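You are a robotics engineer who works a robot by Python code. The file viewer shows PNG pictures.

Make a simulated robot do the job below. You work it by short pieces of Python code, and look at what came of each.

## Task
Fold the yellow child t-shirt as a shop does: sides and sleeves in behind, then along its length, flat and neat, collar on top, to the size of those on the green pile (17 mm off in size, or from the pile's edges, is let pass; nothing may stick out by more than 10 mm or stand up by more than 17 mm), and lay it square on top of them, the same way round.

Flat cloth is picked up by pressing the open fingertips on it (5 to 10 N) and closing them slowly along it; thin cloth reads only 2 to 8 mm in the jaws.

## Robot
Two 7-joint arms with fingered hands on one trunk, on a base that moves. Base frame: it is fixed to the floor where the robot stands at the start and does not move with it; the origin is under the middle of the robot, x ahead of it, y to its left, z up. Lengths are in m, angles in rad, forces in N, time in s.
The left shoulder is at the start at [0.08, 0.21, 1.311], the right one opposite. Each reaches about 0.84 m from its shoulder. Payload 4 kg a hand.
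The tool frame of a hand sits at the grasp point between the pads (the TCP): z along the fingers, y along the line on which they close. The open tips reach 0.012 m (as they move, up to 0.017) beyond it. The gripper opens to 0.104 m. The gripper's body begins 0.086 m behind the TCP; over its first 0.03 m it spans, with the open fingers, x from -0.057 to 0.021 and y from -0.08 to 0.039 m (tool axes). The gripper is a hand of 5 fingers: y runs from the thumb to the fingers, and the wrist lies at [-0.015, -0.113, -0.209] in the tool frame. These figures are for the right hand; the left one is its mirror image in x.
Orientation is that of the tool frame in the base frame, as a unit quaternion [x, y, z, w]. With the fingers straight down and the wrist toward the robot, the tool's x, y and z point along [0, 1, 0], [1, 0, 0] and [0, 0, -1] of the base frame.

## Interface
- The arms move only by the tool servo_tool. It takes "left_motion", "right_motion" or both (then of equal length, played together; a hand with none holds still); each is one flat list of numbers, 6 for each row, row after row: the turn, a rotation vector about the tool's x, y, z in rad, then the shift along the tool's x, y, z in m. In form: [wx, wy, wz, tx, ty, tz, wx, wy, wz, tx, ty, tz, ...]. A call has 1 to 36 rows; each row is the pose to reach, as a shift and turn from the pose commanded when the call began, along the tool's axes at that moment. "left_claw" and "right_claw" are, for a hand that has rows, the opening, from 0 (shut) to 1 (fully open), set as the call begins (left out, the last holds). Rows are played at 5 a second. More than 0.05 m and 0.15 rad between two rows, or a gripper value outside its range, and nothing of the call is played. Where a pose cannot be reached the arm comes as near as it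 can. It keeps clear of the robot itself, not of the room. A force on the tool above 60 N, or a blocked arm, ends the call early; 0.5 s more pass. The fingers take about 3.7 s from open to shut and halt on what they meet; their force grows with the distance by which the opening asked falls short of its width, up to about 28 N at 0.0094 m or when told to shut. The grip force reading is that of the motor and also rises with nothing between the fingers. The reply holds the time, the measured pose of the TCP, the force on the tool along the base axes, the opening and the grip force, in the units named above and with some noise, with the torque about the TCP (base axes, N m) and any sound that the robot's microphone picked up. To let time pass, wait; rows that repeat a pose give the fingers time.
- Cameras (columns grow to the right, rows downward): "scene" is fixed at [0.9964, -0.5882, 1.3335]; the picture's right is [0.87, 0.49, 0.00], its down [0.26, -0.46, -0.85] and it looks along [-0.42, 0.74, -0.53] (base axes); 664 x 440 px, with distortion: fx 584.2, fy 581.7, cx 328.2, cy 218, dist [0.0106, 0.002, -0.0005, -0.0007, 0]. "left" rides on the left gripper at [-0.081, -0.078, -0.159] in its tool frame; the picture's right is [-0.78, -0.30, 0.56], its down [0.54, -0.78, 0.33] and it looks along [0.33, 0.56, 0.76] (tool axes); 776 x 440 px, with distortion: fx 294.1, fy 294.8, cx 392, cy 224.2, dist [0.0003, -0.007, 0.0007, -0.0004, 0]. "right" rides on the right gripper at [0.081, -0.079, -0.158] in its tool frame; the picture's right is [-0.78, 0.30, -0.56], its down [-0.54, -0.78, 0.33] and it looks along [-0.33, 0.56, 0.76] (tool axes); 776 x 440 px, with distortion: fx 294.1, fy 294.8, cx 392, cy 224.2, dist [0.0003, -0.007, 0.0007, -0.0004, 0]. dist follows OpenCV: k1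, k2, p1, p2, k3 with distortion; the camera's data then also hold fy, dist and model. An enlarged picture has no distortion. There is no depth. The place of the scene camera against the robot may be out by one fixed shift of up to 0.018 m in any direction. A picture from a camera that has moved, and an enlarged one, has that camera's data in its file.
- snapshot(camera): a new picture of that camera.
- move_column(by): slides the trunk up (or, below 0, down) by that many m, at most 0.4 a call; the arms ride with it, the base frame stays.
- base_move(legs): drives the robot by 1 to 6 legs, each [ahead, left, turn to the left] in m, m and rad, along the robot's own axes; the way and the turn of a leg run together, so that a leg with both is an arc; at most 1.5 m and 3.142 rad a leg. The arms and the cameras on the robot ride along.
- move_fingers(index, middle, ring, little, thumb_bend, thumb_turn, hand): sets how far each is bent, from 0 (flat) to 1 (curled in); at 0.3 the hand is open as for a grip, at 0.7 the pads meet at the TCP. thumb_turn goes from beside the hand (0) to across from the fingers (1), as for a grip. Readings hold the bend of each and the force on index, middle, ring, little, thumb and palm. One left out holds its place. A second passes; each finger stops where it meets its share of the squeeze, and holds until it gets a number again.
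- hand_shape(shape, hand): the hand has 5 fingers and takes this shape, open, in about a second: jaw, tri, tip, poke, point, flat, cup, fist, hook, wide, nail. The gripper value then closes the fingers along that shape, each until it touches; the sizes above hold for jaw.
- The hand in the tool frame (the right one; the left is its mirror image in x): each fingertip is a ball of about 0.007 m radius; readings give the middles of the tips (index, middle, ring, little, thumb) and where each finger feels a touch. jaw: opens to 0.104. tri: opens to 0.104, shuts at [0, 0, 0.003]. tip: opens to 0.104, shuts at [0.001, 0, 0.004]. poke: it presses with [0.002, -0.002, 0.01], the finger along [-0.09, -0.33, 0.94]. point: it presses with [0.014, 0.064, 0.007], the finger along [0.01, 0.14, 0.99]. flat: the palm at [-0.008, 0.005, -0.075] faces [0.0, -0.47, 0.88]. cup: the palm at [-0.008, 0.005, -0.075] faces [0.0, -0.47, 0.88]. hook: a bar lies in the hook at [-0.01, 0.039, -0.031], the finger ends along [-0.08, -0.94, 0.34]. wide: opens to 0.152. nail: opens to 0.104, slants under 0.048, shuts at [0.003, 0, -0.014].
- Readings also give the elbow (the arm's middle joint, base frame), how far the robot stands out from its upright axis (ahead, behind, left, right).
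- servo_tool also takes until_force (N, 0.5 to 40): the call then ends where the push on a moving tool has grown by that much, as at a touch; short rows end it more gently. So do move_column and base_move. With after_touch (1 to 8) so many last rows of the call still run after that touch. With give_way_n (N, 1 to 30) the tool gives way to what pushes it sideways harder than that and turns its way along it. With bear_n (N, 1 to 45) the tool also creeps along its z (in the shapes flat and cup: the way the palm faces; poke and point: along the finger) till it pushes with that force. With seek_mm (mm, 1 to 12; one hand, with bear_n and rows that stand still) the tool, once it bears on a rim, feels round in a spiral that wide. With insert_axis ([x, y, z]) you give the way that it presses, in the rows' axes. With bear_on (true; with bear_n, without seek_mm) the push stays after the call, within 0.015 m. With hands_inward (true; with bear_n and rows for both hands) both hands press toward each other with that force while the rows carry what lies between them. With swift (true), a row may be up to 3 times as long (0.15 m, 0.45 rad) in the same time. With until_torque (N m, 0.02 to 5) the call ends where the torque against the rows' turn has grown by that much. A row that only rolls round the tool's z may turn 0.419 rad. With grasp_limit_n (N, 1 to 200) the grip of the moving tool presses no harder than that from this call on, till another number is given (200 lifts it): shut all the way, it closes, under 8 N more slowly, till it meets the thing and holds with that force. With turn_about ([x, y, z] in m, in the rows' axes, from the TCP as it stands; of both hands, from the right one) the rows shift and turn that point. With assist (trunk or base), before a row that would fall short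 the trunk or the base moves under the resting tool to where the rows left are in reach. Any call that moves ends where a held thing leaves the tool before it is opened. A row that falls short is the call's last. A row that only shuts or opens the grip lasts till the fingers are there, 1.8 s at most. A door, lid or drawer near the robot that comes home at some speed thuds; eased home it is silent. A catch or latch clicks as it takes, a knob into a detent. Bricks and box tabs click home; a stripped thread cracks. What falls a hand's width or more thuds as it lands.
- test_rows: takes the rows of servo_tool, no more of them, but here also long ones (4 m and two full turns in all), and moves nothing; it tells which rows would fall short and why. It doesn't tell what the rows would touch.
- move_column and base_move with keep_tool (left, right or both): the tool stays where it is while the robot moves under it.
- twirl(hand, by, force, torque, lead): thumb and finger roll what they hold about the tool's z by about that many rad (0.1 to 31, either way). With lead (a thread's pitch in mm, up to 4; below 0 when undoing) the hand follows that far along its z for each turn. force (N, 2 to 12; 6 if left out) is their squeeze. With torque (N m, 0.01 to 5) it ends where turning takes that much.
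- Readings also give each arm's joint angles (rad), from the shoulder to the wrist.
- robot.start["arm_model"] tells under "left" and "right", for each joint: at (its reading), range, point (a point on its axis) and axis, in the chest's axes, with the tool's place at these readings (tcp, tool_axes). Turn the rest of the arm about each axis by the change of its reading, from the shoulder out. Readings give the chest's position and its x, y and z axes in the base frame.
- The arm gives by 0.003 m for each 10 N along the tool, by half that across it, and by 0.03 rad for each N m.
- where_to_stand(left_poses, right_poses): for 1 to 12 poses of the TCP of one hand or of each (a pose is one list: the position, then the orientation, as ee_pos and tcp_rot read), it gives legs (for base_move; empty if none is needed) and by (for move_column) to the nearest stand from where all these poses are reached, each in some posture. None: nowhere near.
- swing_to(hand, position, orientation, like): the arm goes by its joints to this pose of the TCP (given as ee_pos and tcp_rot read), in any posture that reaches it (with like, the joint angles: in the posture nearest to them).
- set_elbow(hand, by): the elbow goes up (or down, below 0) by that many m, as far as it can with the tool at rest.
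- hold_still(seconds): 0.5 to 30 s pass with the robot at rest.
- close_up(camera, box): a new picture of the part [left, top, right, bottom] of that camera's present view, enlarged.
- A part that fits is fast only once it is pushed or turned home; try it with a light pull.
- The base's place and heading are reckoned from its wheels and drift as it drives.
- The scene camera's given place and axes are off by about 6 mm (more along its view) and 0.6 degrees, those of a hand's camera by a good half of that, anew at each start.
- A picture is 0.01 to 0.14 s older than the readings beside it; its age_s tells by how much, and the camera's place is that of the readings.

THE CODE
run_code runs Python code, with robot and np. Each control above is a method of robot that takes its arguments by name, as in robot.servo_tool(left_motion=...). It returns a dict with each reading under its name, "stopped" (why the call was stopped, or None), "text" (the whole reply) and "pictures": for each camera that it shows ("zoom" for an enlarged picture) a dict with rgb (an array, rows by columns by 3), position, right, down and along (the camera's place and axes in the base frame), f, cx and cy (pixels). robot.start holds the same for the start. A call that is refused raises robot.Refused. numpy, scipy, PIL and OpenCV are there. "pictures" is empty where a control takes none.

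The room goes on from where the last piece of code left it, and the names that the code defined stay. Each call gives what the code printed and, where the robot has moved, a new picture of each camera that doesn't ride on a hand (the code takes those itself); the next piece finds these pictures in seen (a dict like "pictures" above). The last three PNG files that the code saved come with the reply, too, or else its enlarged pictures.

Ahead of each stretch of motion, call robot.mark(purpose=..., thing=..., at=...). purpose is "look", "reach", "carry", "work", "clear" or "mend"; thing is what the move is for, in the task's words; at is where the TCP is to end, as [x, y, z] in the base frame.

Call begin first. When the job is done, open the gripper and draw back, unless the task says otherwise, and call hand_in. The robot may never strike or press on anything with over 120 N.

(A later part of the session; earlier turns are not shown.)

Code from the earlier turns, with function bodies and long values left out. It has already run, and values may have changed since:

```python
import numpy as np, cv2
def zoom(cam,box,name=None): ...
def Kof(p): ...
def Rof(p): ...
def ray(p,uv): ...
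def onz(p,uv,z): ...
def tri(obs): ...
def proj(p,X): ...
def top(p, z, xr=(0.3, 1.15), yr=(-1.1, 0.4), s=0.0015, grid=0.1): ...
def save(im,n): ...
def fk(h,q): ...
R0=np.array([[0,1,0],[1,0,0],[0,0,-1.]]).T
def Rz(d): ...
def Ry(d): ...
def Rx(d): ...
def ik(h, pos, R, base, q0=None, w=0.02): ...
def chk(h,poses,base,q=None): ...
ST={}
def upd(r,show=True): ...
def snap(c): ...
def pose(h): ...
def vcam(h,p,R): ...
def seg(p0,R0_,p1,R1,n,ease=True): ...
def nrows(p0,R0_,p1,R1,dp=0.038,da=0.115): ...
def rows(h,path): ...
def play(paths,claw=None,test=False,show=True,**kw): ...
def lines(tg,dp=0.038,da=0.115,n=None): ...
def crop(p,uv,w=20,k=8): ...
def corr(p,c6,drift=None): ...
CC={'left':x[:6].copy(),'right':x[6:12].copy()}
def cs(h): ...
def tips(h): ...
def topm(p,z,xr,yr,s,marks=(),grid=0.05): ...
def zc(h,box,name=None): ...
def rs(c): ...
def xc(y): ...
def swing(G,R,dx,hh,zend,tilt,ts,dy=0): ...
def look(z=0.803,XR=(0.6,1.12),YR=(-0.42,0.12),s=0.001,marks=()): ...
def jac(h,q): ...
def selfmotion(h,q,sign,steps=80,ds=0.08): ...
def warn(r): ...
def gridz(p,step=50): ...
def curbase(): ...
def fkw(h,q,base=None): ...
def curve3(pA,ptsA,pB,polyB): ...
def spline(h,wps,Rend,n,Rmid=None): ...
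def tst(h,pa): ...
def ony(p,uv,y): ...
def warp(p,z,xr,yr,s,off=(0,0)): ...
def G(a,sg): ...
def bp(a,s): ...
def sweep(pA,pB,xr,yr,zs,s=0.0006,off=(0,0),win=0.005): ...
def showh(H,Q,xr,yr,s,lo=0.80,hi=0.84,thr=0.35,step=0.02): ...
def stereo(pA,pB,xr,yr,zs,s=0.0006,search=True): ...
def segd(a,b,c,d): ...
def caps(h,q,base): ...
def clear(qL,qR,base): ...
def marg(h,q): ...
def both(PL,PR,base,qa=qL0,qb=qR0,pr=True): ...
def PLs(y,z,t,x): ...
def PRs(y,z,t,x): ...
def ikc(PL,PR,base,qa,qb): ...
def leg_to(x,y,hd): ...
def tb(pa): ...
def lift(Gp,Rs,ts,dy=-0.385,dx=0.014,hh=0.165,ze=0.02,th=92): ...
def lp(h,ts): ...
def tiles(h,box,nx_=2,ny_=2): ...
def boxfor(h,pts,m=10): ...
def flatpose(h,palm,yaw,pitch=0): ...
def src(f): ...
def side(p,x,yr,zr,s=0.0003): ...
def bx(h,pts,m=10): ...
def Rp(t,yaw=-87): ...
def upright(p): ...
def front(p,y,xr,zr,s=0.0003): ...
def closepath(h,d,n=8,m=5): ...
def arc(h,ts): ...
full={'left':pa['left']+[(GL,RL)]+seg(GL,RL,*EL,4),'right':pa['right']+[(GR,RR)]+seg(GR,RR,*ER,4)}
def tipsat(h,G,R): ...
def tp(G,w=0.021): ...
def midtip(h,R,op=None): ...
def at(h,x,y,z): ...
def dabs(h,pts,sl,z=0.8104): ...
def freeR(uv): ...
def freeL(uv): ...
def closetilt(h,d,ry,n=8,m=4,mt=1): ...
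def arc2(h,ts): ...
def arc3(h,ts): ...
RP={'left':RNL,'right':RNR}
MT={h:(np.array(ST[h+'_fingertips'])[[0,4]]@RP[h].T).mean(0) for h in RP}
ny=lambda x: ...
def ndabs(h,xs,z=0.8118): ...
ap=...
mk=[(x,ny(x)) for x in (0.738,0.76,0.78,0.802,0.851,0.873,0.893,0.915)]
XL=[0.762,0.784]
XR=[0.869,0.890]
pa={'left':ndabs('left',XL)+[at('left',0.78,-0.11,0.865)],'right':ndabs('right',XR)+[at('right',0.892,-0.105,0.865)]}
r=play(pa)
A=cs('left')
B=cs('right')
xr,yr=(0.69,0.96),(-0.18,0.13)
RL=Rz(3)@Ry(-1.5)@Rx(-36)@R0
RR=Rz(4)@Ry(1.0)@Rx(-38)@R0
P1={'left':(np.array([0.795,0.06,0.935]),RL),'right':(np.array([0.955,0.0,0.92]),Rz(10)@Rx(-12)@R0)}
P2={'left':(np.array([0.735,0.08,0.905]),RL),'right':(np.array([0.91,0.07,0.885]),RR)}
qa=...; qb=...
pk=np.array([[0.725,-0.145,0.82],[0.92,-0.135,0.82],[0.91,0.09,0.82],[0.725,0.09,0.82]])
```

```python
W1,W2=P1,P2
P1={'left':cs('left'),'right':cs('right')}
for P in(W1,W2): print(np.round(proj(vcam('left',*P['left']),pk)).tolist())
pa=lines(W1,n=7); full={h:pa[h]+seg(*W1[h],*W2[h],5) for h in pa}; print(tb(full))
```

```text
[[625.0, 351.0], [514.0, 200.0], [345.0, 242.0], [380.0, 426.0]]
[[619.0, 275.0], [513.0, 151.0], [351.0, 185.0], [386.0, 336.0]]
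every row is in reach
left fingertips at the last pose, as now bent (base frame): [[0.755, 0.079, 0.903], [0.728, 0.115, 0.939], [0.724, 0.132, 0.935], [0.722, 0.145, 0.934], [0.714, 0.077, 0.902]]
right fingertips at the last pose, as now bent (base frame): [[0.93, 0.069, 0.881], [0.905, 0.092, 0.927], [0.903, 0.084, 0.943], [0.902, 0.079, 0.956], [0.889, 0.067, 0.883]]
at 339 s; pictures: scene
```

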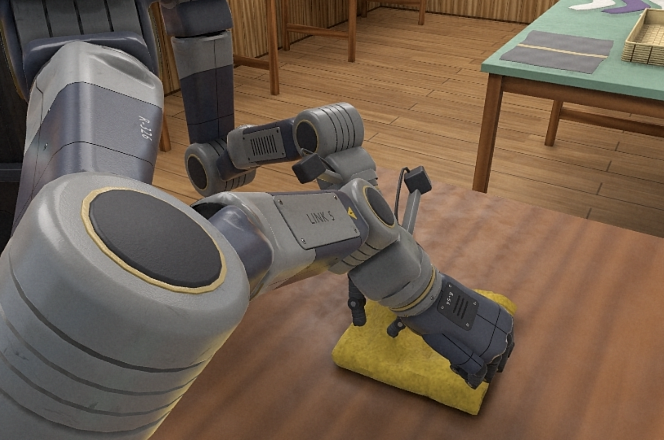

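```python
robot.mark(purpose='reach',thing='yellow t-shirt collar end',at=[0.745,0.04,0.815])
r=play(pa,claw={'left':0.32,'right':0.32}); warn(r)
SA=zc('left',[330,170,700,440]); FA=cs('left')
r=play(lines(W2,n=5)); warn(r)
SB=zc('left',[330,130,690,360]); FB=cs('left'); B=cs('right')
save(np.vstack([FB['rgb'],B['rgb']]),'a.png')
xr,yr=(0.69,0.95),(-0.17,0.11)
H,Q,C=stereo(SA,SB,xr,yr,np.arange(0.796,0.87,0.001))
save(np.hstack([showh(H,Q,xr,yr,0.0006,hi=0.85),top(SB,0.82,xr,yr,0.0006,0.02),top(B,0.82,xr,yr,0.0006,0.02)]),'b.png'); save(SB['rgb'],'c.png')
```

```text
t 340.6 stopped: None
  left [0.7945, 0.0603, 0.9349] F [-2.8, -3.2, -0.7] open 0.0308 grip 0.1 elbow [0.45, 0.074, 0.919] ff [0.1, 0.0, 0.2, 0.0, 0.1, 0.0]
  right [0.9544, 0.0001, 0.9202] F [0.0, 0.8, -0.3] open 0.0296 grip 0.0 elbow [0.888, -0.262, 1.251] ff [0.0, 0.0, 0.0, 0.0, 0.0, 0.0]
   left off target [-0.0005  0.0003 -0.0001] 0.008
   right off target [-0.0006  0.0001  0.0002] 0.003
[]
t 342.2 stopped: None
  left [0.7353, 0.0806, 0.9053] F [-1.2, -3.8, -0.2] open 0.0308 grip 0.0 elbow [0.392, 0.071, 0.908] ff [0.0, 0.0, 0.0, 0.0, 0.0, 0.0]
  right [0.9097, 0.0702, 0.8843] F [1.7, 1.7, 0.1] open 0.0296 grip 0.0 elbow [0.82, -0.092, 1.192] ff [0.0, 0.0, 0.0, 0.0, 0.0, 0.0]
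   left off target [0.0003 0.0006 0.0003] 0.005
   right off target [-0.0003  0.0002 -0.0007] 0.005
[]
offset 0.0 [0.112 0.126 0.144 0.167 0.247 0.379 0.303 0.171 0.135 0.124 0.119] dv 0.31009010800408193
at 342 s; pictures: scene, a.png, b.png, c.png
```

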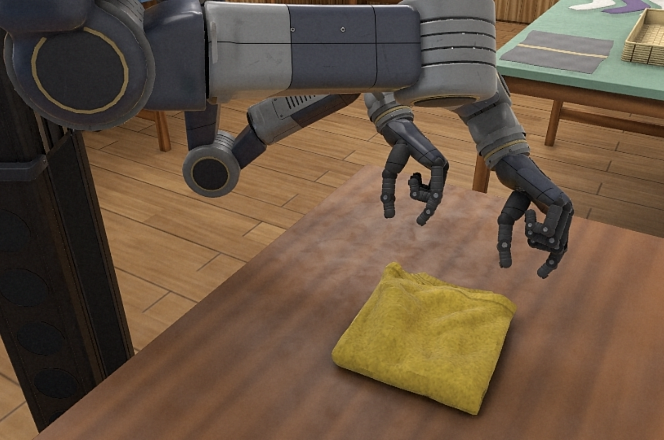

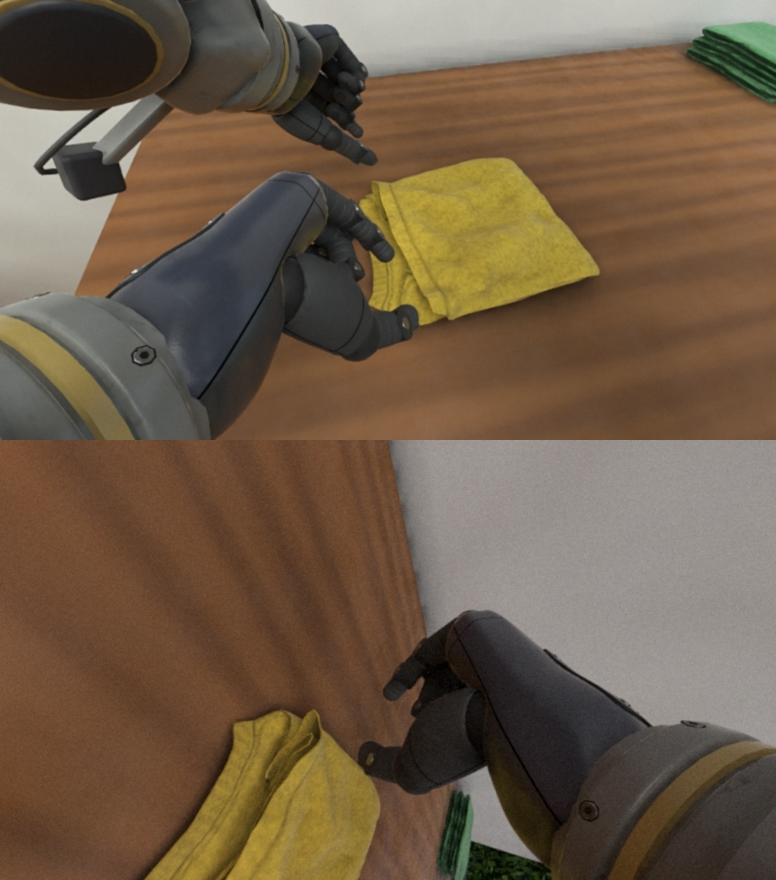

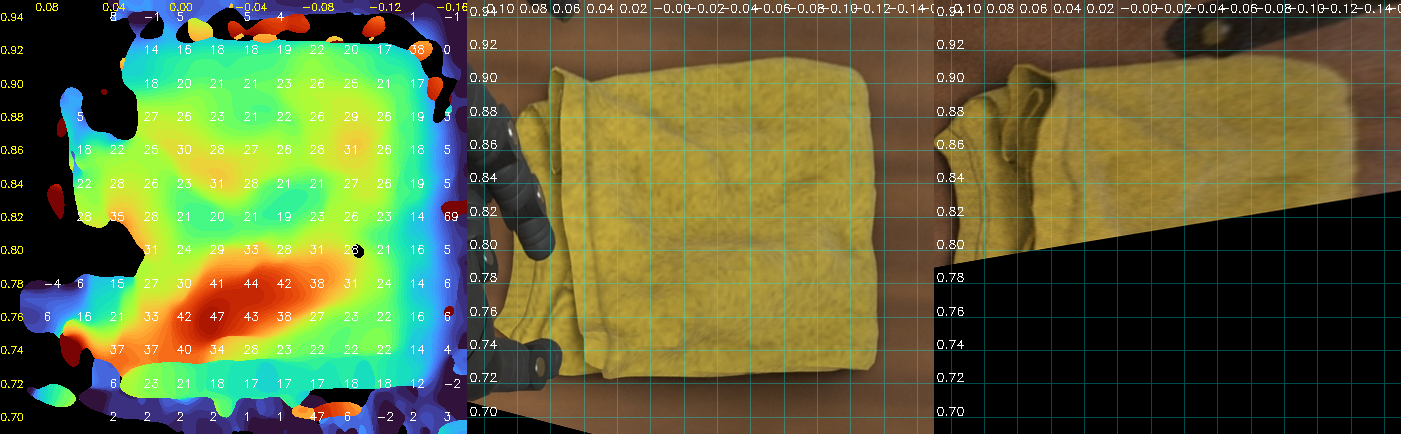

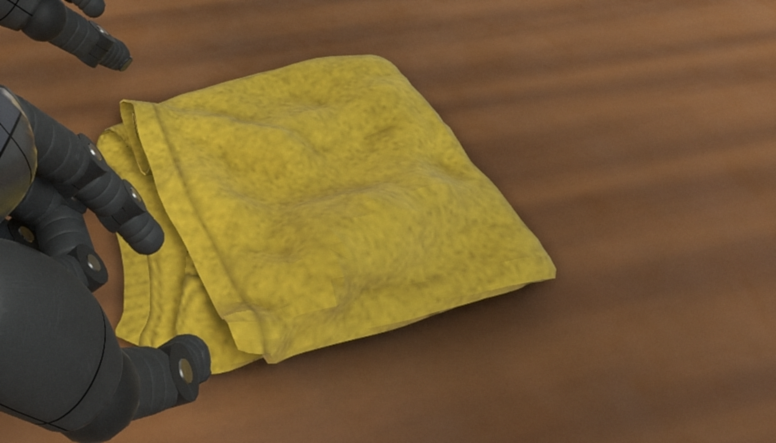

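```python
RD=Rz(3)@Ry(0.5)@Rx(-28)@R0; RP['left']=RD
MT['left']=(np.array([[0,0.011,0.0035],[0,-0.011,0.0025]])@RD.T).mean(0)
pts=[(0.790,-0.083),(0.781,-0.058),(0.772,-0.034),(0.764,-0.010),(0.757,0.014)]
pl=spline('left',[[0.77,-0.02,0.885],at('left',pts[0][0]-0.002,pts[0][1],0.853)[0]],RD,6)
for i,(x,y) in enumerate(pts):
    if i>0: pl.append(at('left',x-0.003,y,0.848))
    pl+=[at('left',x-0.002,y,0.828),at('left',x,y,0.8135),at('left',x,y,0.8128),at('left',x,y,0.838)]
print(len(pl),tb({'left':pl}))
robot.mark(purpose='work',thing='yellow t-shirt: press flat',at=[float(v) for v in pl[-2][0]])
r=play({'left':pl},claw={'left':0.085}); warn(r)
robot.mark(purpose='reach',thing='yellow t-shirt collar end',at=[0.745,0.04,0.815])
r=play(lines({'left':(np.array([0.775,0.055,0.93]),RL)},n=4),claw={'left':0.32}); warn(r)
SA=zc('left',[330,170,700,440]); FA=cs('left')
r=play(lines({'left':(np.array([0.725,0.08,0.90]),RL)},n=3)); warn(r)
SB=zc('left',[330,130,690,360]); FB=cs('left'); B=cs('right')
H,Q,C=stereo(SA,SB,xr,yr,np.arange(0.796,0.87,0.001))
save(np.hstack([showh(H,Q,xr,yr,0.0006,hi=0.85),top(SB,0.82,xr,yr,0.0006,0.02),top(B,0.82,xr,yr,0.0006,0.02)]),'b.png'); save(SB['rgb'],'c.png')
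```

```text
30 every row is in reach
left fingertips at the last pose, as now bent (base frame): [[0.78, 0.015, 0.837], [0.753, 0.044, 0.878], [0.748, 0.063, 0.878], [0.746, 0.076, 0.879], [0.732, 0.013, 0.838]]
t 348.7 stopped: None
  left [0.7567, 0.0158, 0.8399] F [-1.3, -2.1, -1.4] open 0.0082 grip 0.0 elbow [0.36, 0.075, 0.908] ff [0.0, 0.0, 0.0, 0.0, 0.0, 0.0]
  right [0.9101, 0.0704, 0.8844] F [2.3, 1.8, -0.2] open 0.0296 grip 0.1 elbow [0.82, -0.092, 1.192] ff [0.0, 0.1, 0.0, 0.0, 0.0, 0.1]
   left off target [-0.0002  0.0004 -0.0007] 0.008
[]
t 350.8 stopped: None
  left [0.7752, 0.0546, 0.9303] F [-2.2, -3.4, -0.7] open 0.0308 grip 0.0 elbow [0.43, 0.072, 0.915] ff [0.0, 0.1, 0.0, 0.0, 0.1, 0.0]
  right [0.91, 0.0705, 0.8845] F [1.8, 2.2, -0.4] open 0.0296 grip 0.1 elbow [0.82, -0.092, 1.194] ff [0.0, 0.1, 0.0, 0.0, 0.0, 0.1]
   left off target [ 0.0002 -0.0004  0.0003] 0.002
[]
t 351.9 stopped: None
  left [0.7253, 0.0802, 0.9003] F [-1.3, -4.1, 0.6] open 0.0308 grip 0.1 elbow [0.377, 0.069, 0.911] ff [0.1, 0.0, 0.0, 0.0, 0.1, 0.0]
  right [0.91, 0.0707, 0.8846] F [2.1, 1.7, -0.6] open 0.0296 grip 0.1 elbow [0.819, -0.091, 1.193] ff [0.0, 0.1, 0.0, 0.1, 0.1, 0.0]
   left off target [0.0003 0.0002 0.0003] 0.001
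[]
offset 0.0 [0.104 0.115 0.13  0.148 0.218 0.373 0.336 0.177 0.127 0.115 0.107] dv 0.30746490051241526
at 352 s; pictures: scene, b.png, c.png
```

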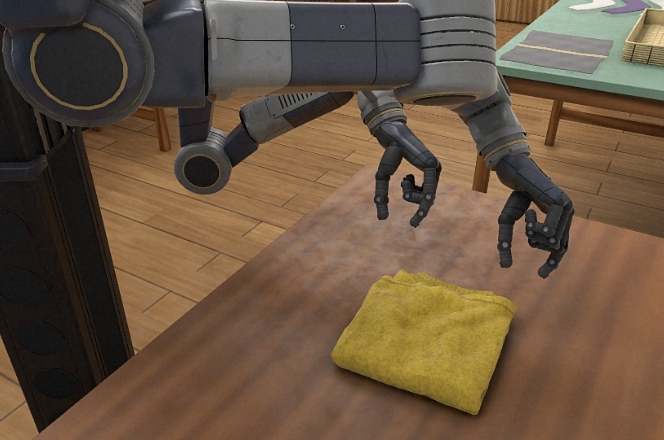

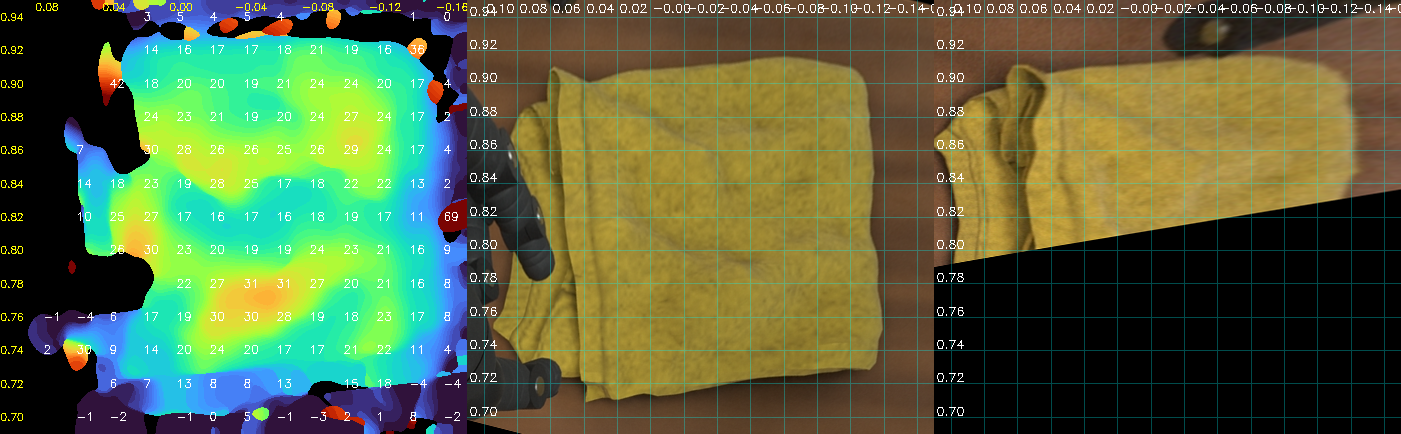

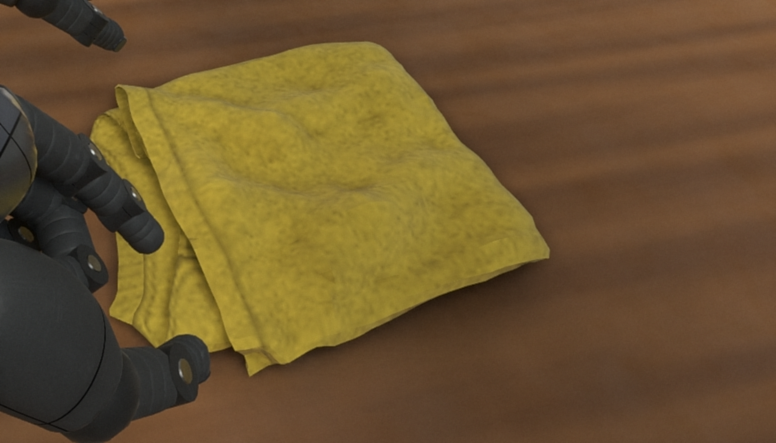

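```python
print(robot.start['stands out'] if 'stands out' in robot.start else [k for k in robot.start])
CMD={h:pose(h) for h in('left','right')}
RL=Rz(4)@Ry(-4.5)@Rx(-42)@R0; RR=Rz(5)@Ry(5)@Rx(-42)@R0
GL=np.array([0.7315,0.0275,0.8125]); GR=np.array([0.8945,0.042,0.8128])
pa={'left':spline('left',[GL+[0,0.018,0.04],GL+[0,0.002,0.022]],RL,5),'right':spline('right',[GR+[0.002,0.012,0.045],GR+[0,0.0,0.026]],RR,5)}
print(tb({'left':pa['left']+[(GL,RL)],'right':pa['right']+[(GR,RR)]}))
for base in [(0.47,-0.55,-12,1.21),(0.47,-0.55,-20,1.21),(0.48,-0.57,-10,1.21)]:
    print(base); qa,qb=np.array(ST['left_joint angles']),np.array(ST['right_joint angles'])
    for (x,z,t) in [(1.0,1.08,5),(1.14,1.05,15),(1.06,0.99,40),(0.985,0.868,65)]:
        PL=(np.array([x,-0.70,z]),Rp(t)); PR=(np.array([x+0.008,-0.845,z]),Rp(t))
        qa,qb,e,m,c=ikc(PL,PR,base,qa,qb)
        print('  ',x,z,t,'err %.3f marg %.2f clear %.3f'%(e,m,c),np.round(qa,2),np.round(qb,2),clear(qa,qb,base)[1])
```

```text
[0.62, 0.27, 0.28, 0.41]
every row is in reach
left fingertips at the last pose, as now bent (base frame): [[0.756, 0.026, 0.811], [0.723, 0.065, 0.841], [0.719, 0.082, 0.836], [0.717, 0.096, 0.833], [0.707, 0.024, 0.808]]
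right fingertips at the last pose, as now bent (base frame): [[0.918, 0.04, 0.808], [0.892, 0.067, 0.853], [0.891, 0.059, 0.871], [0.892, 0.055, 0.884], [0.871, 0.037, 0.812]]
(0.47, -0.55, -12, 1.21)
   1.0 1.08 5 err 0.000 marg 0.16 clear 0.016 [ 0.25  1.46 -1.11  1.24  1.47 -1.34 -0.41] [ 0.32  1.86 -1.7   1.2   1.3  -1.85  2.12] (np.float64(0.288), 'Rfing')
   1.14 1.05 15 err 0.000 marg 0.47 clear 0.016 [ 0.04  1.44 -0.88  0.67  1.25 -1.25 -0.92] [-0.45  1.46  0.81  0.51 -1.43 -1.45  1.44] (np.float64(0.255), 'Rfing')
   1.06 0.99 40 err 0.000 marg 0.95 clear 0.016 [ 0.28  1.05 -1.14  1.49  0.63 -1.05 -0.52] [-0.92  0.95  1.06  1.47 -1.17 -1.05  1.33] (np.float64(0.17), 'Rupper')
   0.985 0.868 65 err 0.000 marg 0.55 clear 0.016 [ 0.01  0.16 -0.76  1.58 -0.47 -0.57 -0.68] [-0.7   0.03  0.41  1.58 -1.05 -0.81  2.45] (np.float64(0.023), 'Rfing')
(0.47, -0.55, -20, 1.21)
   1.0 1.08 5 err 0.000 marg 0.17 clear 0.016 [ 0.47  1.46 -1.14  1.39  1.49 -1.33 -0.33] [ 0.09  1.82 -1.7   1.03  1.23 -1.83  2.04] (np.float64(0.288), 'Rfing')
   1.14 1.05 15 err 0.002 marg 0.03 clear 0.017 [ 0.31  1.41 -1.    0.9   1.32 -1.25 -0.8 ] [-0.39  1.6  -0.66  0.07  0.01 -1.44  1.7 ] (np.float64(0.254), 'Rfing')
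   1.06 0.99 40 err 0.000 marg 0.91 clear 0.016 [ 0.51  1.04 -1.22  1.62  0.61 -1.08 -0.45] [-0.93  0.94  0.9   1.32 -1.14 -1.1   1.43] (np.float64(0.167), 'Rupper')
   0.985 0.868 65 err 0.000 marg 0.58 clear 0.016 [ 0.22  0.03 -0.77  1.68 -0.47 -0.55 -0.78] [-0.9   0.15  0.52  1.48 -1.09 -0.77  2.42] (np.float64(0.023), 'Rfing')
(0.48, -0.57, -10, 1.21)
   1.0 1.08 5 err 0.000 marg 0.14 clear 0.016 [ 0.27  1.46 -1.12  1.29  1.5  -1.34 -0.41] [ 0.35  1.89 -1.71  1.28  1.35 -1.87  2.21] (np.float64(0.288), 'Rfing')
   1.14 1.05 15 err 0.000 marg 0.31 clear 0.016 [ 0.07  1.43 -0.93  0.74  1.29 -1.26 -0.9 ] [ 0.05  1.57 -1.37  0.66  0.72 -1.69  1.94] (np.float64(0.255), 'Rfing')
   1.06 0.99 40 err 0.000 marg 0.88 clear 0.016 [ 0.3   1.04 -1.17  1.54  0.64 -1.05 -0.52] [-0.95  0.88  1.02  1.54 -1.15 -1.13  1.37] (np.float64(0.154), 'Rupper')
   0.985 0.868 65 err 0.000 marg 0.49 clear 0.016 [ 0.05  0.1  -0.77  1.63 -0.41 -0.54 -0.78] [-0.32 -0.02 -0.03  1.63 -1.08 -0.89  2.51] (np.float64(0.023), 'Rfing')
at 352 s; pictures: scene
```

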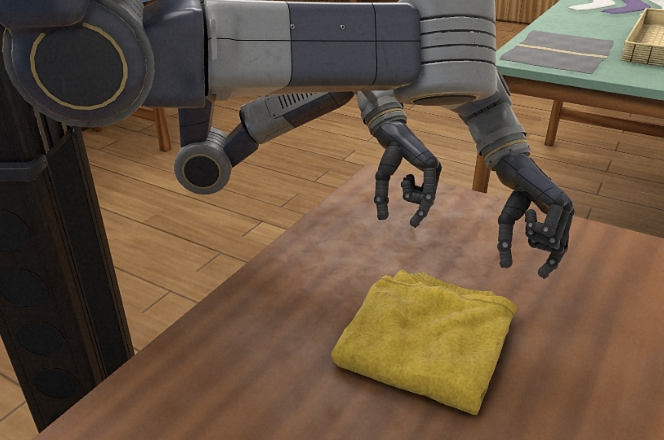

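```python
robot.mark(purpose='reach',thing='yellow t-shirt collar end',at=[float(v) for v in GL])
r=play(pa,claw={'left':0.40,'right':0.31}); warn(r)
A=cs('left');B=cs('right')
mk=list(tipsat('left',GL,RL))+list(tipsat('right',GR,RR)); print(np.round(mk,4))
xr2,yr2=(0.68,0.95),(-0.04,0.11)
save(np.hstack([topm(A,0.810,xr2,yr2,0.0004,mk,0.02),topm(B,0.812,xr2,yr2,0.0004,mk,0.02),topm(cs('scene'),0.812,xr2,yr2,0.0004,mk,0.02)]),'b.png')
z1=zc('left',[330,200,560,345],'a.png'); z2=zc('right',[250,200,470,390]); save(upright(z2),'c.png')
```

```text
t 353.4 stopped: None
  left [0.7314, 0.0294, 0.8344] F [-2.7, -2.9, 0.6] open 0.0382 grip 0.1 elbow [0.318, 0.069, 0.917] ff [0.1, 0.0, 0.0, 0.0, 0.0, 0.0]
  right [0.8947, 0.0421, 0.8382] F [1.4, 1.9, 0.5] open 0.0296 grip 0.1 elbow [0.82, -0.097, 1.164] ff [0.0, 0.0, 0.0, 0.1, 0.1, 0.0]
   left off target [-0.0001 -0.0001 -0.0001] 0.004
   right off target [ 0.0002  0.0001 -0.0006] 0.005
[]
[[0.76   0.0267 0.8117]
 [0.7047 0.0248 0.8079]
 [0.9177 0.0409 0.8082]
 [0.8709 0.0379 0.8121]]
at 353 s; pictures: scene, b.png, a.png, c.png
```

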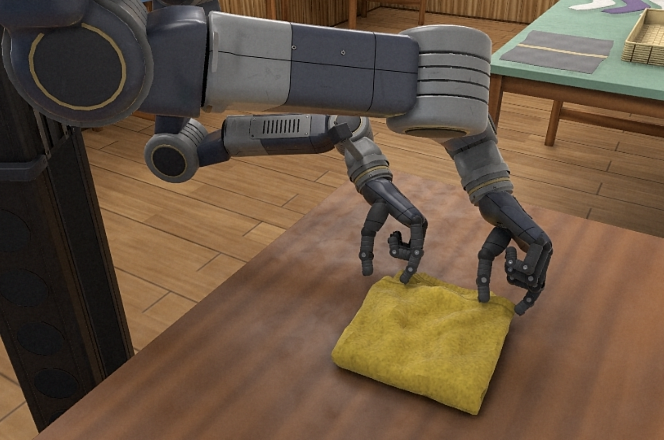

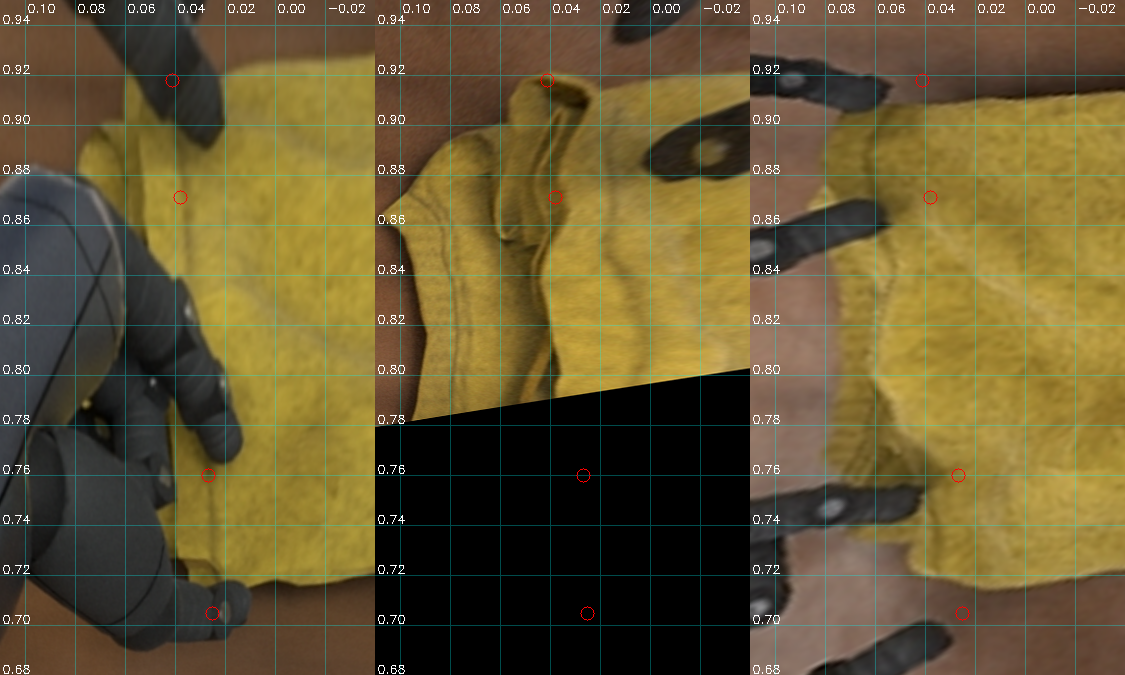

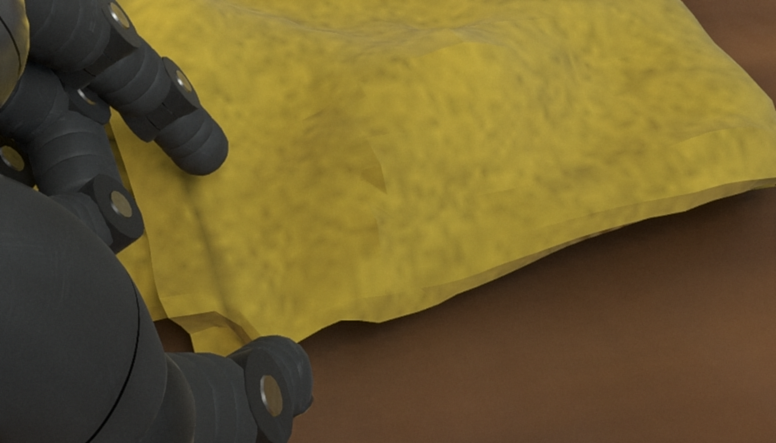

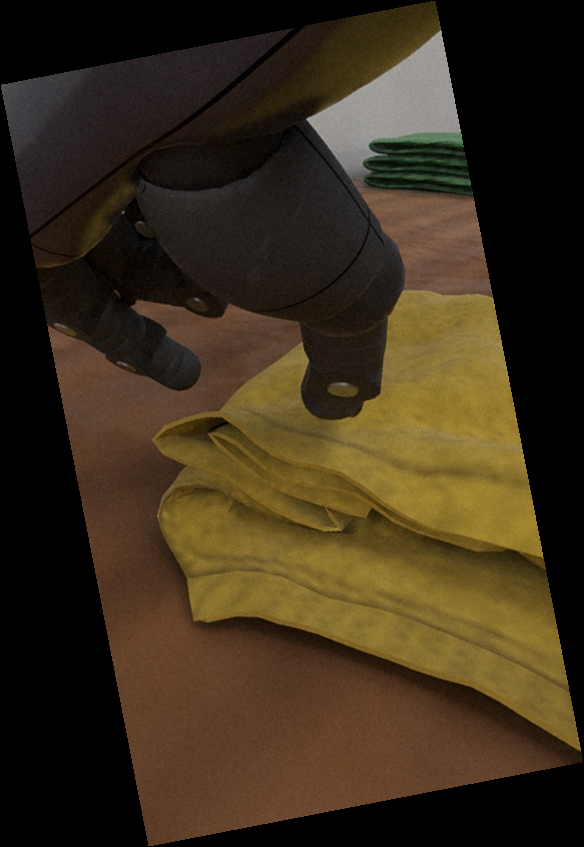

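```python
GL=np.array([0.731,0.0245,0.8130]); GR=np.array([0.8965,0.041,0.8132])
pa=lines({'left':(GL,RL),'right':(GR,RR)},n=3)
for h in pa: pa[h].append(pa[h][-1])
r=play(pa); warn(r)
print(tips('left')[[0,4]],tips('right')[[0,4]])
z1=zc('left',[330,200,560,345],'a.png'); z2=zc('right',[270,200,470,370]); save(upright(z2),'c.png')
```

```text
t 354.6 stopped: None
  left [0.7317, 0.0251, 0.8153] F [-2.7, -1.0, 4.0] open 0.0406 grip 0.0 elbow [0.312, 0.07, 0.919] ff [0.1, 0.0, 0.0, 0.0, 1.0, 0.0]
  right [0.8961, 0.0407, 0.8141] F [0.2, 1.5, 3.6] open 0.0335 grip 0.1 elbow [0.813, -0.093, 1.151] ff [0.0, 0.0, 0.1, 0.0, 0.0, 0.0]
   left off target [0.0007 0.0006 0.0023] 0.005
   right off target [-0.0004 -0.0003  0.0009] 0.005
[]
[[0.7602 0.0243 0.8147]
 [0.7048 0.0219 0.8105]] [[0.9193 0.0395 0.8096]
 [0.8715 0.0365 0.8154]]
at 355 s; pictures: scene, a.png, c.png
```

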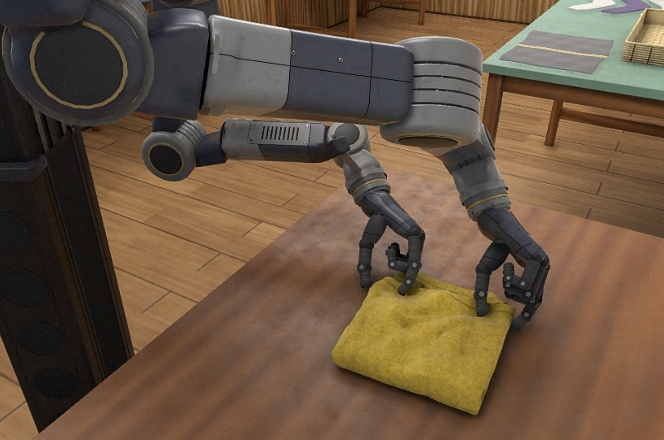

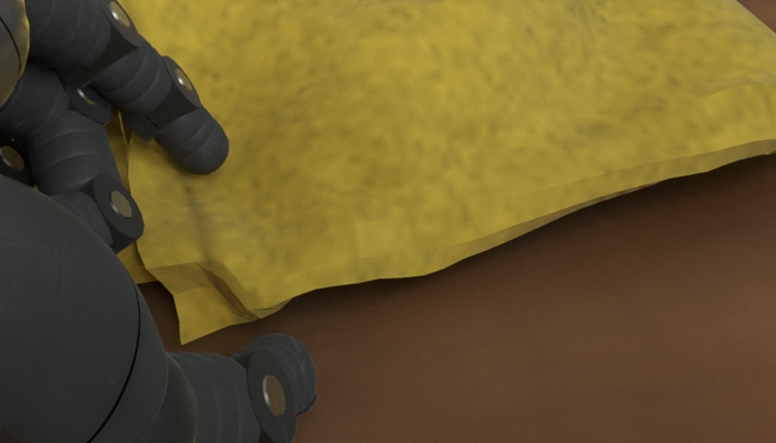

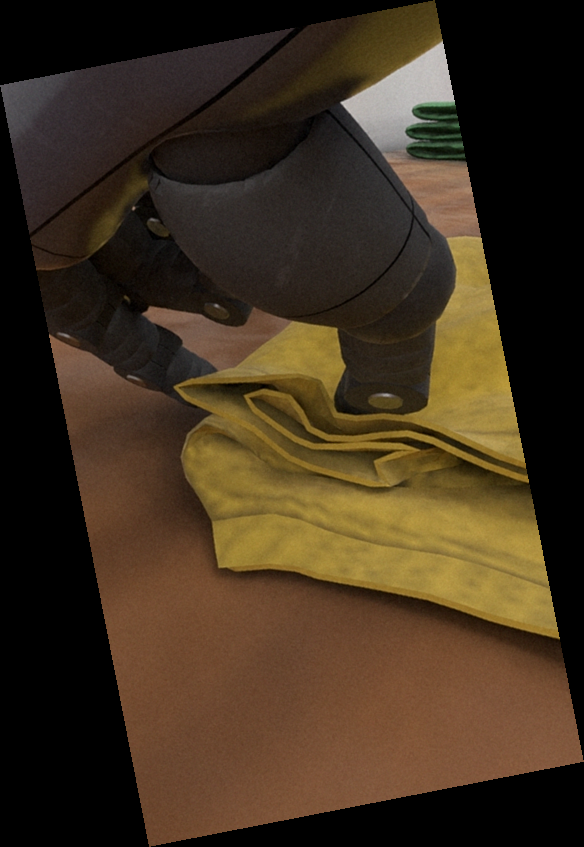

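```python
def closetilt2(h,dx,dz,ry,n,m):
    p,R=CMD[h]; return [(p+np.array([dx*min(1,(i+1)/m),0,dz*min(1,(i+1)/2)]),Ry(ry*min(1,(i+1)/m))@R) for i in range(n)]
pa={'left':closetilt2('left',0.0165,-0.0014,-7,10,6),'right':closetilt2('right',-0.012,-0.0016,6,10,5)}
print(tb(pa))
r=play(pa,claw={'left':0.008,'right':0.008},grasp_limit_n=10); warn(r)
print(ST['left_fingertips'],ST['right_fingertips'])
z1=zc('left',[330,200,560,345],'a.png'); z2=zc('right',[270,200,470,370]); save(upright(z2),'c.png'); zoom('scene',[320,240,560,400],'b.png')
```

```text
every row is in reach
left fingertips at the last pose, as now bent (base frame): [[0.776, 0.024, 0.814], [0.735, 0.062, 0.839], [0.732, 0.079, 0.834], [0.731, 0.093, 0.83], [0.721, 0.021, 0.804]]
right fingertips at the last pose, as now bent (base frame): [[0.907, 0.039, 0.805], [0.886, 0.065, 0.853], [0.887, 0.058, 0.87], [0.889, 0.054, 0.883], [0.86, 0.036, 0.816]]
t 357.1 stopped: None
  left [0.7478, 0.0254, 0.814] F [-3.7, -2.6, 5.8] open 0.0 grip 10.5 elbow [0.311, 0.07, 0.919] ff [0.0, 0.0, 0.0, 0.1, 0.1, 0.1]
  right [0.885, 0.0407, 0.8138] F [2.0, 1.5, 3.4] open 0.0 grip 10.1 elbow [0.819, -0.099, 1.151] ff [0.2, 0.0, 0.0, 0.0, 0.0, 0.1]
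   left off target [-0.0004  0.0003  0.0001] 0.003
   right off target [0.0009 0.     0.0013] 0.007
[]
[[-0.0023, 0.0094, 0.005], [0.009, -0.0037, -0.0499], [0.0256, -0.0064, -0.0581], [0.0364, -0.0065, -0.0642], [-0.0018, -0.0063, 0.0032]] [[0.0006, 0.0072, 0.0049], [-0.0083, -0.005, -0.0562], [-0.0246, -0.0064, -0.0635], [-0.0368, -0.007, -0.0693], [-0.0022, -0.0124, 0.003]]
at 358 s; pictures: scene, a.png, c.png, b.png
```

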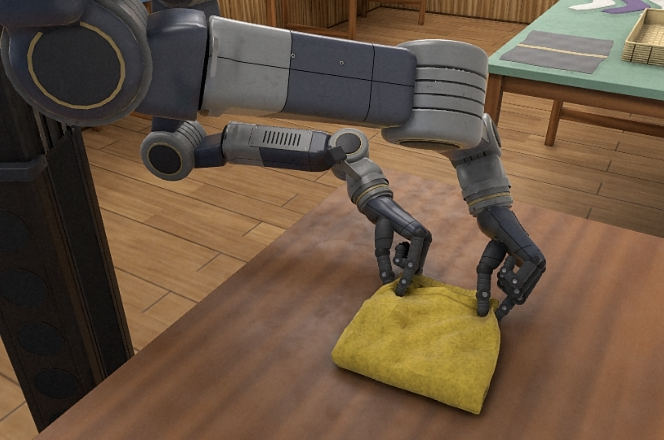

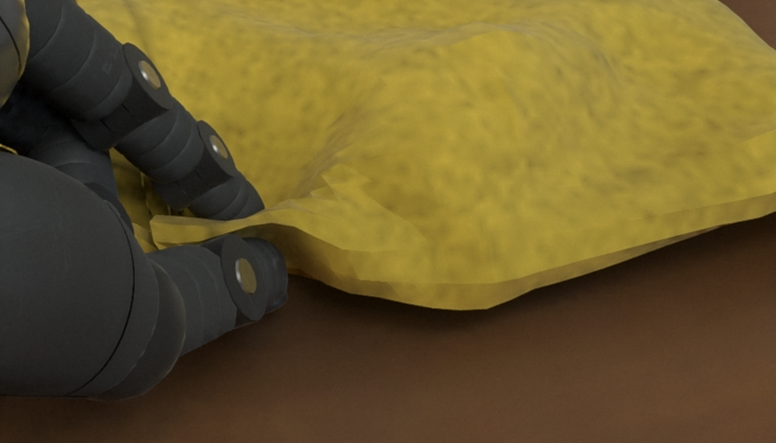

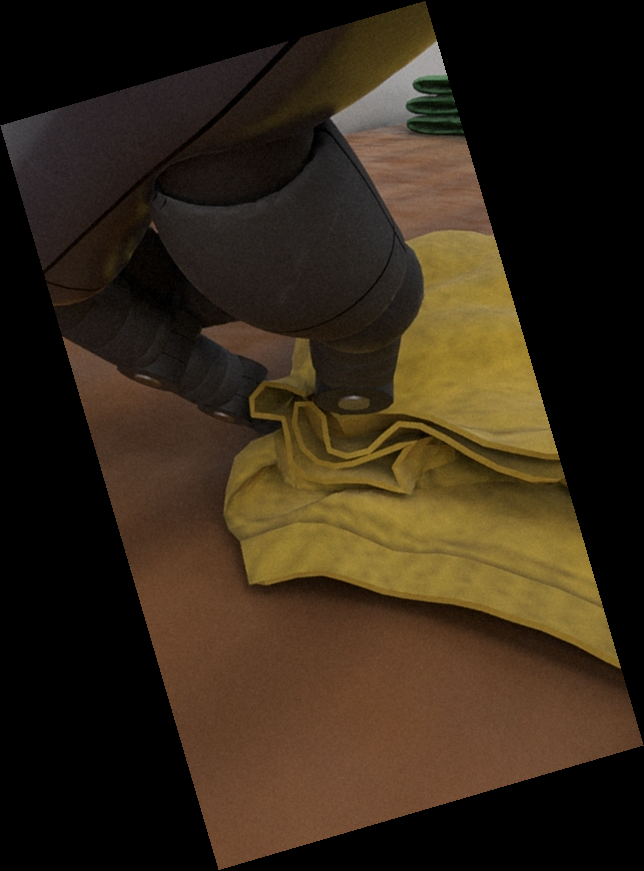

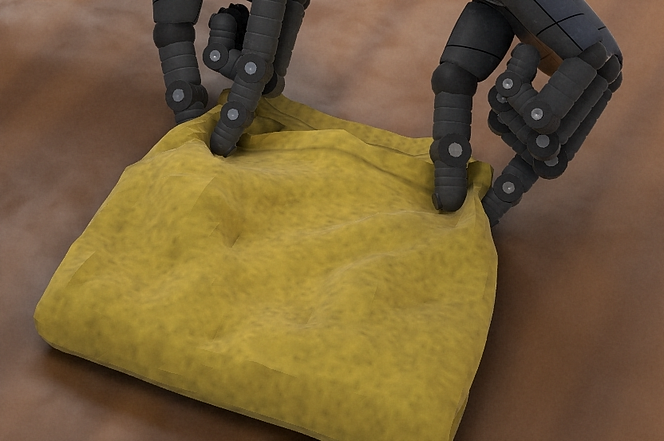

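```python
G0={h:CMD[h] for h in CMD}
pa={h:seg(*CMD[h],CMD[h][0]+np.array([-0.002 if h=='left' else 0.002,-0.004,0.034]),Rx(5)@CMD[h][1],3) for h in CMD}
robot.mark(purpose='carry',thing='folded yellow t-shirt',at=[0.985,-0.70,0.868])
r=play(pa); warn(r)
print(ST['left_fingertips'],ST['right_fingertips'])
z1=zc('left',[300,180,560,380],'a.png'); z2=zc('right',[150,200,470,440]); save(upright(z2),'c.png'); zoom('scene',[320,220,560,400],'b.png')
```

```text
t 359.3 stopped: None
  left [0.7457, 0.0205, 0.8453] F [-2.9, -4.0, -2.6] open 0.0 grip 9.6 elbow [0.309, 0.072, 0.919] ff [0.0, 0.0, 0.0, 0.1, 0.1, 0.1]
  right [0.8864, 0.036, 0.846] F [1.6, 2.3, -1.7] open 0.0 grip 4.2 elbow [0.843, -0.124, 1.182] ff [0.0, 0.1, 0.0, 0.1, 0.0, 0.0]
   left off target [-0.0001 -0.0009 -0.0027] 0.008
   right off target [-0.0006 -0.0007 -0.0018] 0.003
[]
[[-0.0017, 0.0083, 0.0055], [0.0086, -0.0031, -0.058], [0.0248, -0.0039, -0.0667], [0.0371, -0.0048, -0.0711], [-0.0012, -0.0073, 0.004]] [[0.0012, 0.0021, 0.0037], [-0.0077, -0.0034, -0.0567], [-0.0249, -0.0046, -0.064], [-0.037, -0.0059, -0.0689], [-0.0019, -0.0152, 0.004]]
at 362 s; pictures: scene, a.png, c.png, b.png
```

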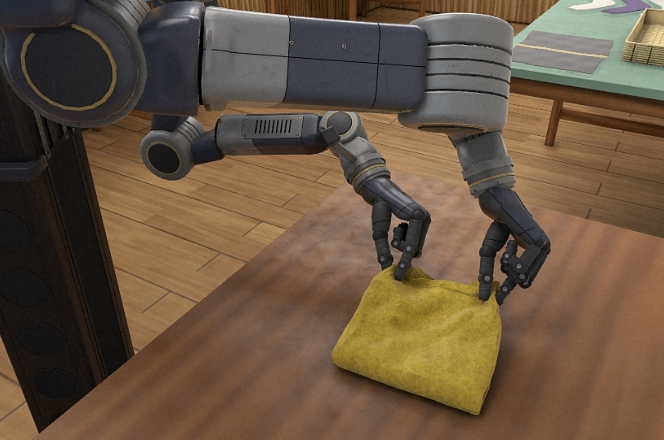

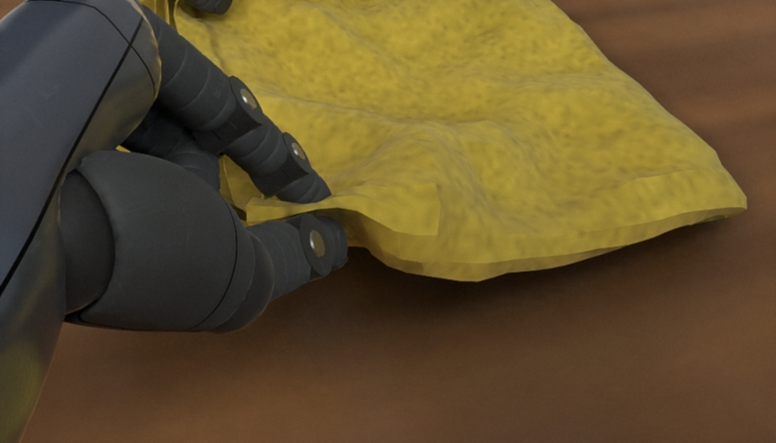

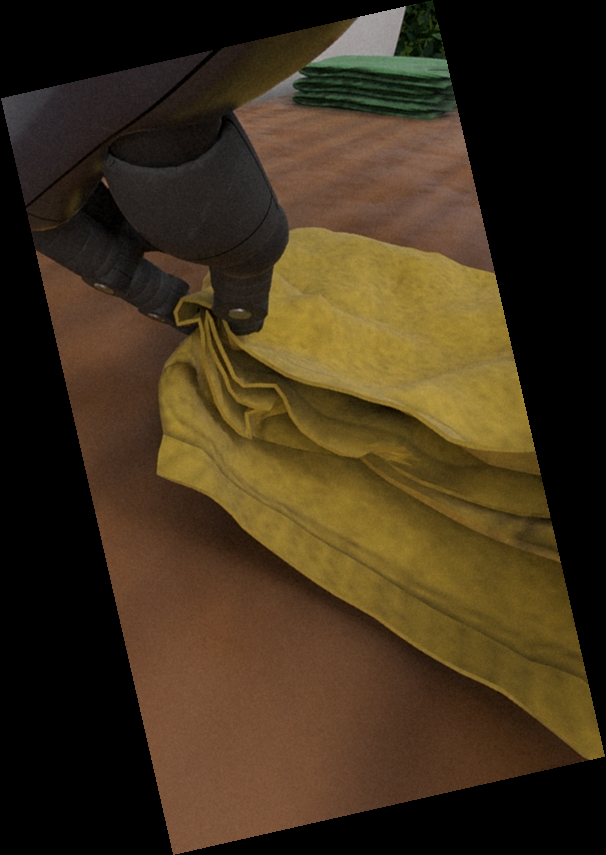

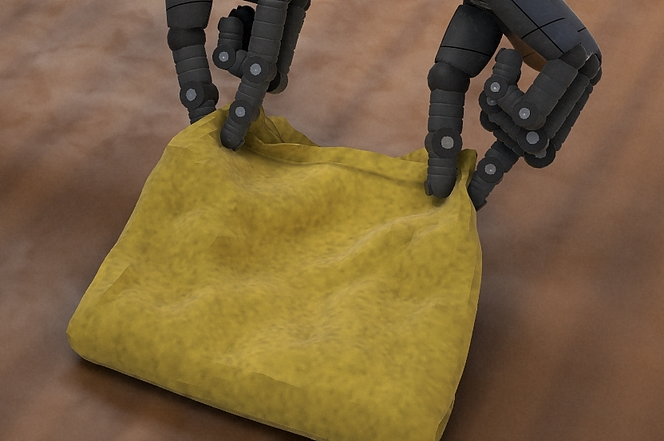

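```python
PL0,PR0=CMD['left'],CMD['right']
cen0=(PL0[0]+PR0[0])/2; off0=(PR0[0]-PL0[0])/2; off0[2]=0
def pair(c,dpsi,dth,sep=-0.003):
    M=Rz(dpsi)@Rz(6)@Rx(dth)@Rz(-6); o=Rz(dpsi)@(off0*(1+sep/2/np.linalg.norm(off0)))
    return {'left':(np.array(c)-o,M@PL0[1]),'right':(np.array(c)+o,M@PR0[1])}
def pairpath(keys,n,ease=0.3):
    K=np.array(keys,float); d=np.r_[0,np.cumsum(np.linalg.norm(np.diff(K[:,:3],axis=0),axis=1)+0.003*np.abs(np.diff(K[:,3]))+0.002*np.abs(np.diff(K[:,4])))]; d/=d[-1]
    from scipy.interpolate import PchipInterpolator
    f=PchipInterpolator(d,K); out={'left':[],'right':[]}
    for i in range(1,n+1):
        t=i/n; t=(1-ease)*t+ease*t*t*(3-2*t); k=f(t); P=pair(k[:3],k[3],k[4],k[5])
        for h in out: out[h].append(P[h])
    return out
print(cen0,off0)
keys=[[*cen0,0,0,0],[0.818,-0.005,0.905,0,16,-0.003],[0.822,-0.06,0.965,0,34,-0.003],[0.826,-0.085,1.02,-8,44,-0.003],[0.84,-0.06,1.065,-42,50,-0.003]]
pa=pairpath(keys,18); print(tb(pa))
qa,qb=np.array(ST['left_joint angles']),np.array(ST['right_joint angles'])
for i in range(2,18,3):
    qa,qb,e,m,c=ikc(pa['left'][i],pa['right'][i],curbase(),qa,qb); print('%.3f %.2f'%(e,m),clear(qa,qb,curbase())[0],np.round(qa,2),np.round(qb,2))
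```

```text
[0.816  0.0282 0.8457] [0.0703 0.0077 0.    ]
every row is in reach
left fingertips at the last pose, as now bent (base frame): [[0.788, -0.028, 1.061], [0.774, -0.018, 1.124], [0.783, -0.007, 1.135], [0.789, 0.003, 1.142], [0.778, -0.017, 1.06]]
right fingertips at the last pose, as now bent (base frame): [[0.9, -0.1, 1.061], [0.889, -0.121, 1.117], [0.878, -0.136, 1.121], [0.87, -0.147, 1.123], [0.882, -0.095, 1.062]]
0.000 0.37 (np.float64(0.05), 'fing', 'thumb') [-0.57 -0.11  0.14  2.05  0.49 -1.12  0.02] [ 0.15  1.51 -1.91  1.39  1.12 -1.64  1.51]
0.000 0.43 (np.float64(0.05), 'fing', 'thumb') [-0.45  0.1  -0.31  2.14  0.04 -1.39  0.3 ] [ 0.48  1.57 -1.78  1.74  1.06 -1.56  1.57]
0.000 0.28 (np.float64(0.05), 'fing', 'thumb') [-1.01  0.39 -0.02  2.08 -0.29 -1.72  0.28] [ 0.82  1.57 -1.6   1.99  1.06 -1.48  1.52]
0.000 0.16 (np.float64(0.05), 'fing', 'thumb') [-1.27  0.6   0.27  2.04 -0.42 -1.85 -0.09] [ 1.    1.62 -1.46  2.09  1.15 -1.5   1.61]
0.000 0.12 (np.float64(0.05), 'fing', 'thumb') [-1.38  0.78  0.6   2.05 -0.39 -1.88 -0.63] [ 1.    1.7  -1.41  2.12  1.21 -1.59  1.9 ]
0.000 0.28 (np.float64(0.013), 'upper', 'upper') [-1.58  1.58  1.38  1.98 -0.89 -1.64 -1.71] [ 0.89  1.81 -1.43  2.09  1.3  -1.72  2.27]
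at 366 s; pictures: scene
```

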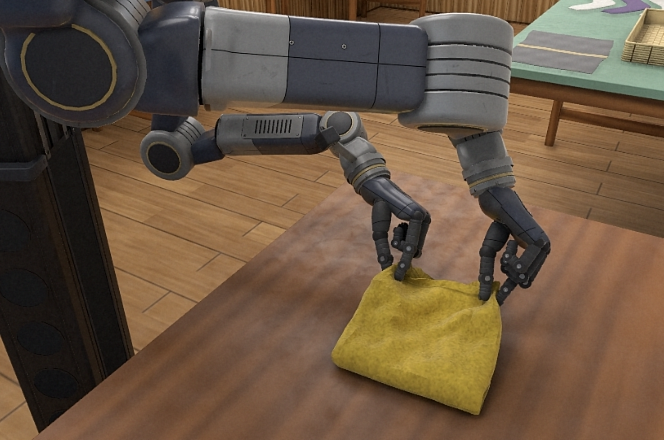

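```python
def tohere(P,base):
    b=curbase(); M=Rz(b[2]-base[2])
    return (M@(P[0]-np.array([base[0],base[1],0]))+np.array([b[0],b[1],0]),M@P[1])
def tothere(c,base):
    b=curbase(); M=Rz(base[2]-b[2]); return M@(np.array(c)-np.array([b[0],b[1],0]))+np.array([base[0],base[1],0])
def trial(keys,base,nl=14):
    pa=pairpath(keys,nl)
    k=keys[-1]; c=tothere(k[:3],base); ps=k[3]+base[2]-curbase()[2]
    lay=[[*c,ps,k[4],-0.003],[1.02,-0.77,1.065,-93,52,-0.003],[1.135,-0.77,1.035,-93,56,-0.003],[1.07,-0.77,0.985,-93,74,-0.003],[1.01,-0.77,0.91,-93,92,-0.003],[0.99,-0.77,0.872,-93,100,-0.003]]
    pl=pairpath(lay,20)
    full={h:pa[h]+[tohere(P,base) for P in pl[h]] for h in pa}
    t=tb(full); print(np.round(c,3),round(ps,1),t.split('\n')[0][:400])
    return pa
for base in [(0.47,-0.55,-12),(0.48,-0.57,-15)]:
  for last in ([0.84,-0.06,1.065,-42,50],[0.90,-0.03,1.065,-42,48],[0.93,-0.02,1.06,-30,46],[0.88,-0.06,1.06,-15,46]):
    keys=[[*cen0,0,0,0],[0.818,-0.005,0.905,0,16,-0.003],[0.822,-0.06,0.965,0,32,-0.003],[0.828,-0.08,1.025,-4,40,-0.003],[*last,-0.003]]
    trial(keys,base)
```

```text
[ 0.841 -0.772  1.065] -83.9 every row is in reach
[ 0.906 -0.79   1.065] -83.9 every row is in reach
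[ 0.935 -0.802  1.06 ] -71.9 every row is in reach
[ 0.871 -0.799  1.06 ] -56.9 every row is in reach
[ 0.839 -0.811  1.065] -86.9 every row is in reach
[ 0.903 -0.832  1.065] -86.9 every row is in reach
[ 0.931 -0.846  1.06 ] -74.9 every row is in reach
[ 0.867 -0.839  1.06 ] -59.9 every row is in reach
at 374 s; pictures: scene
```

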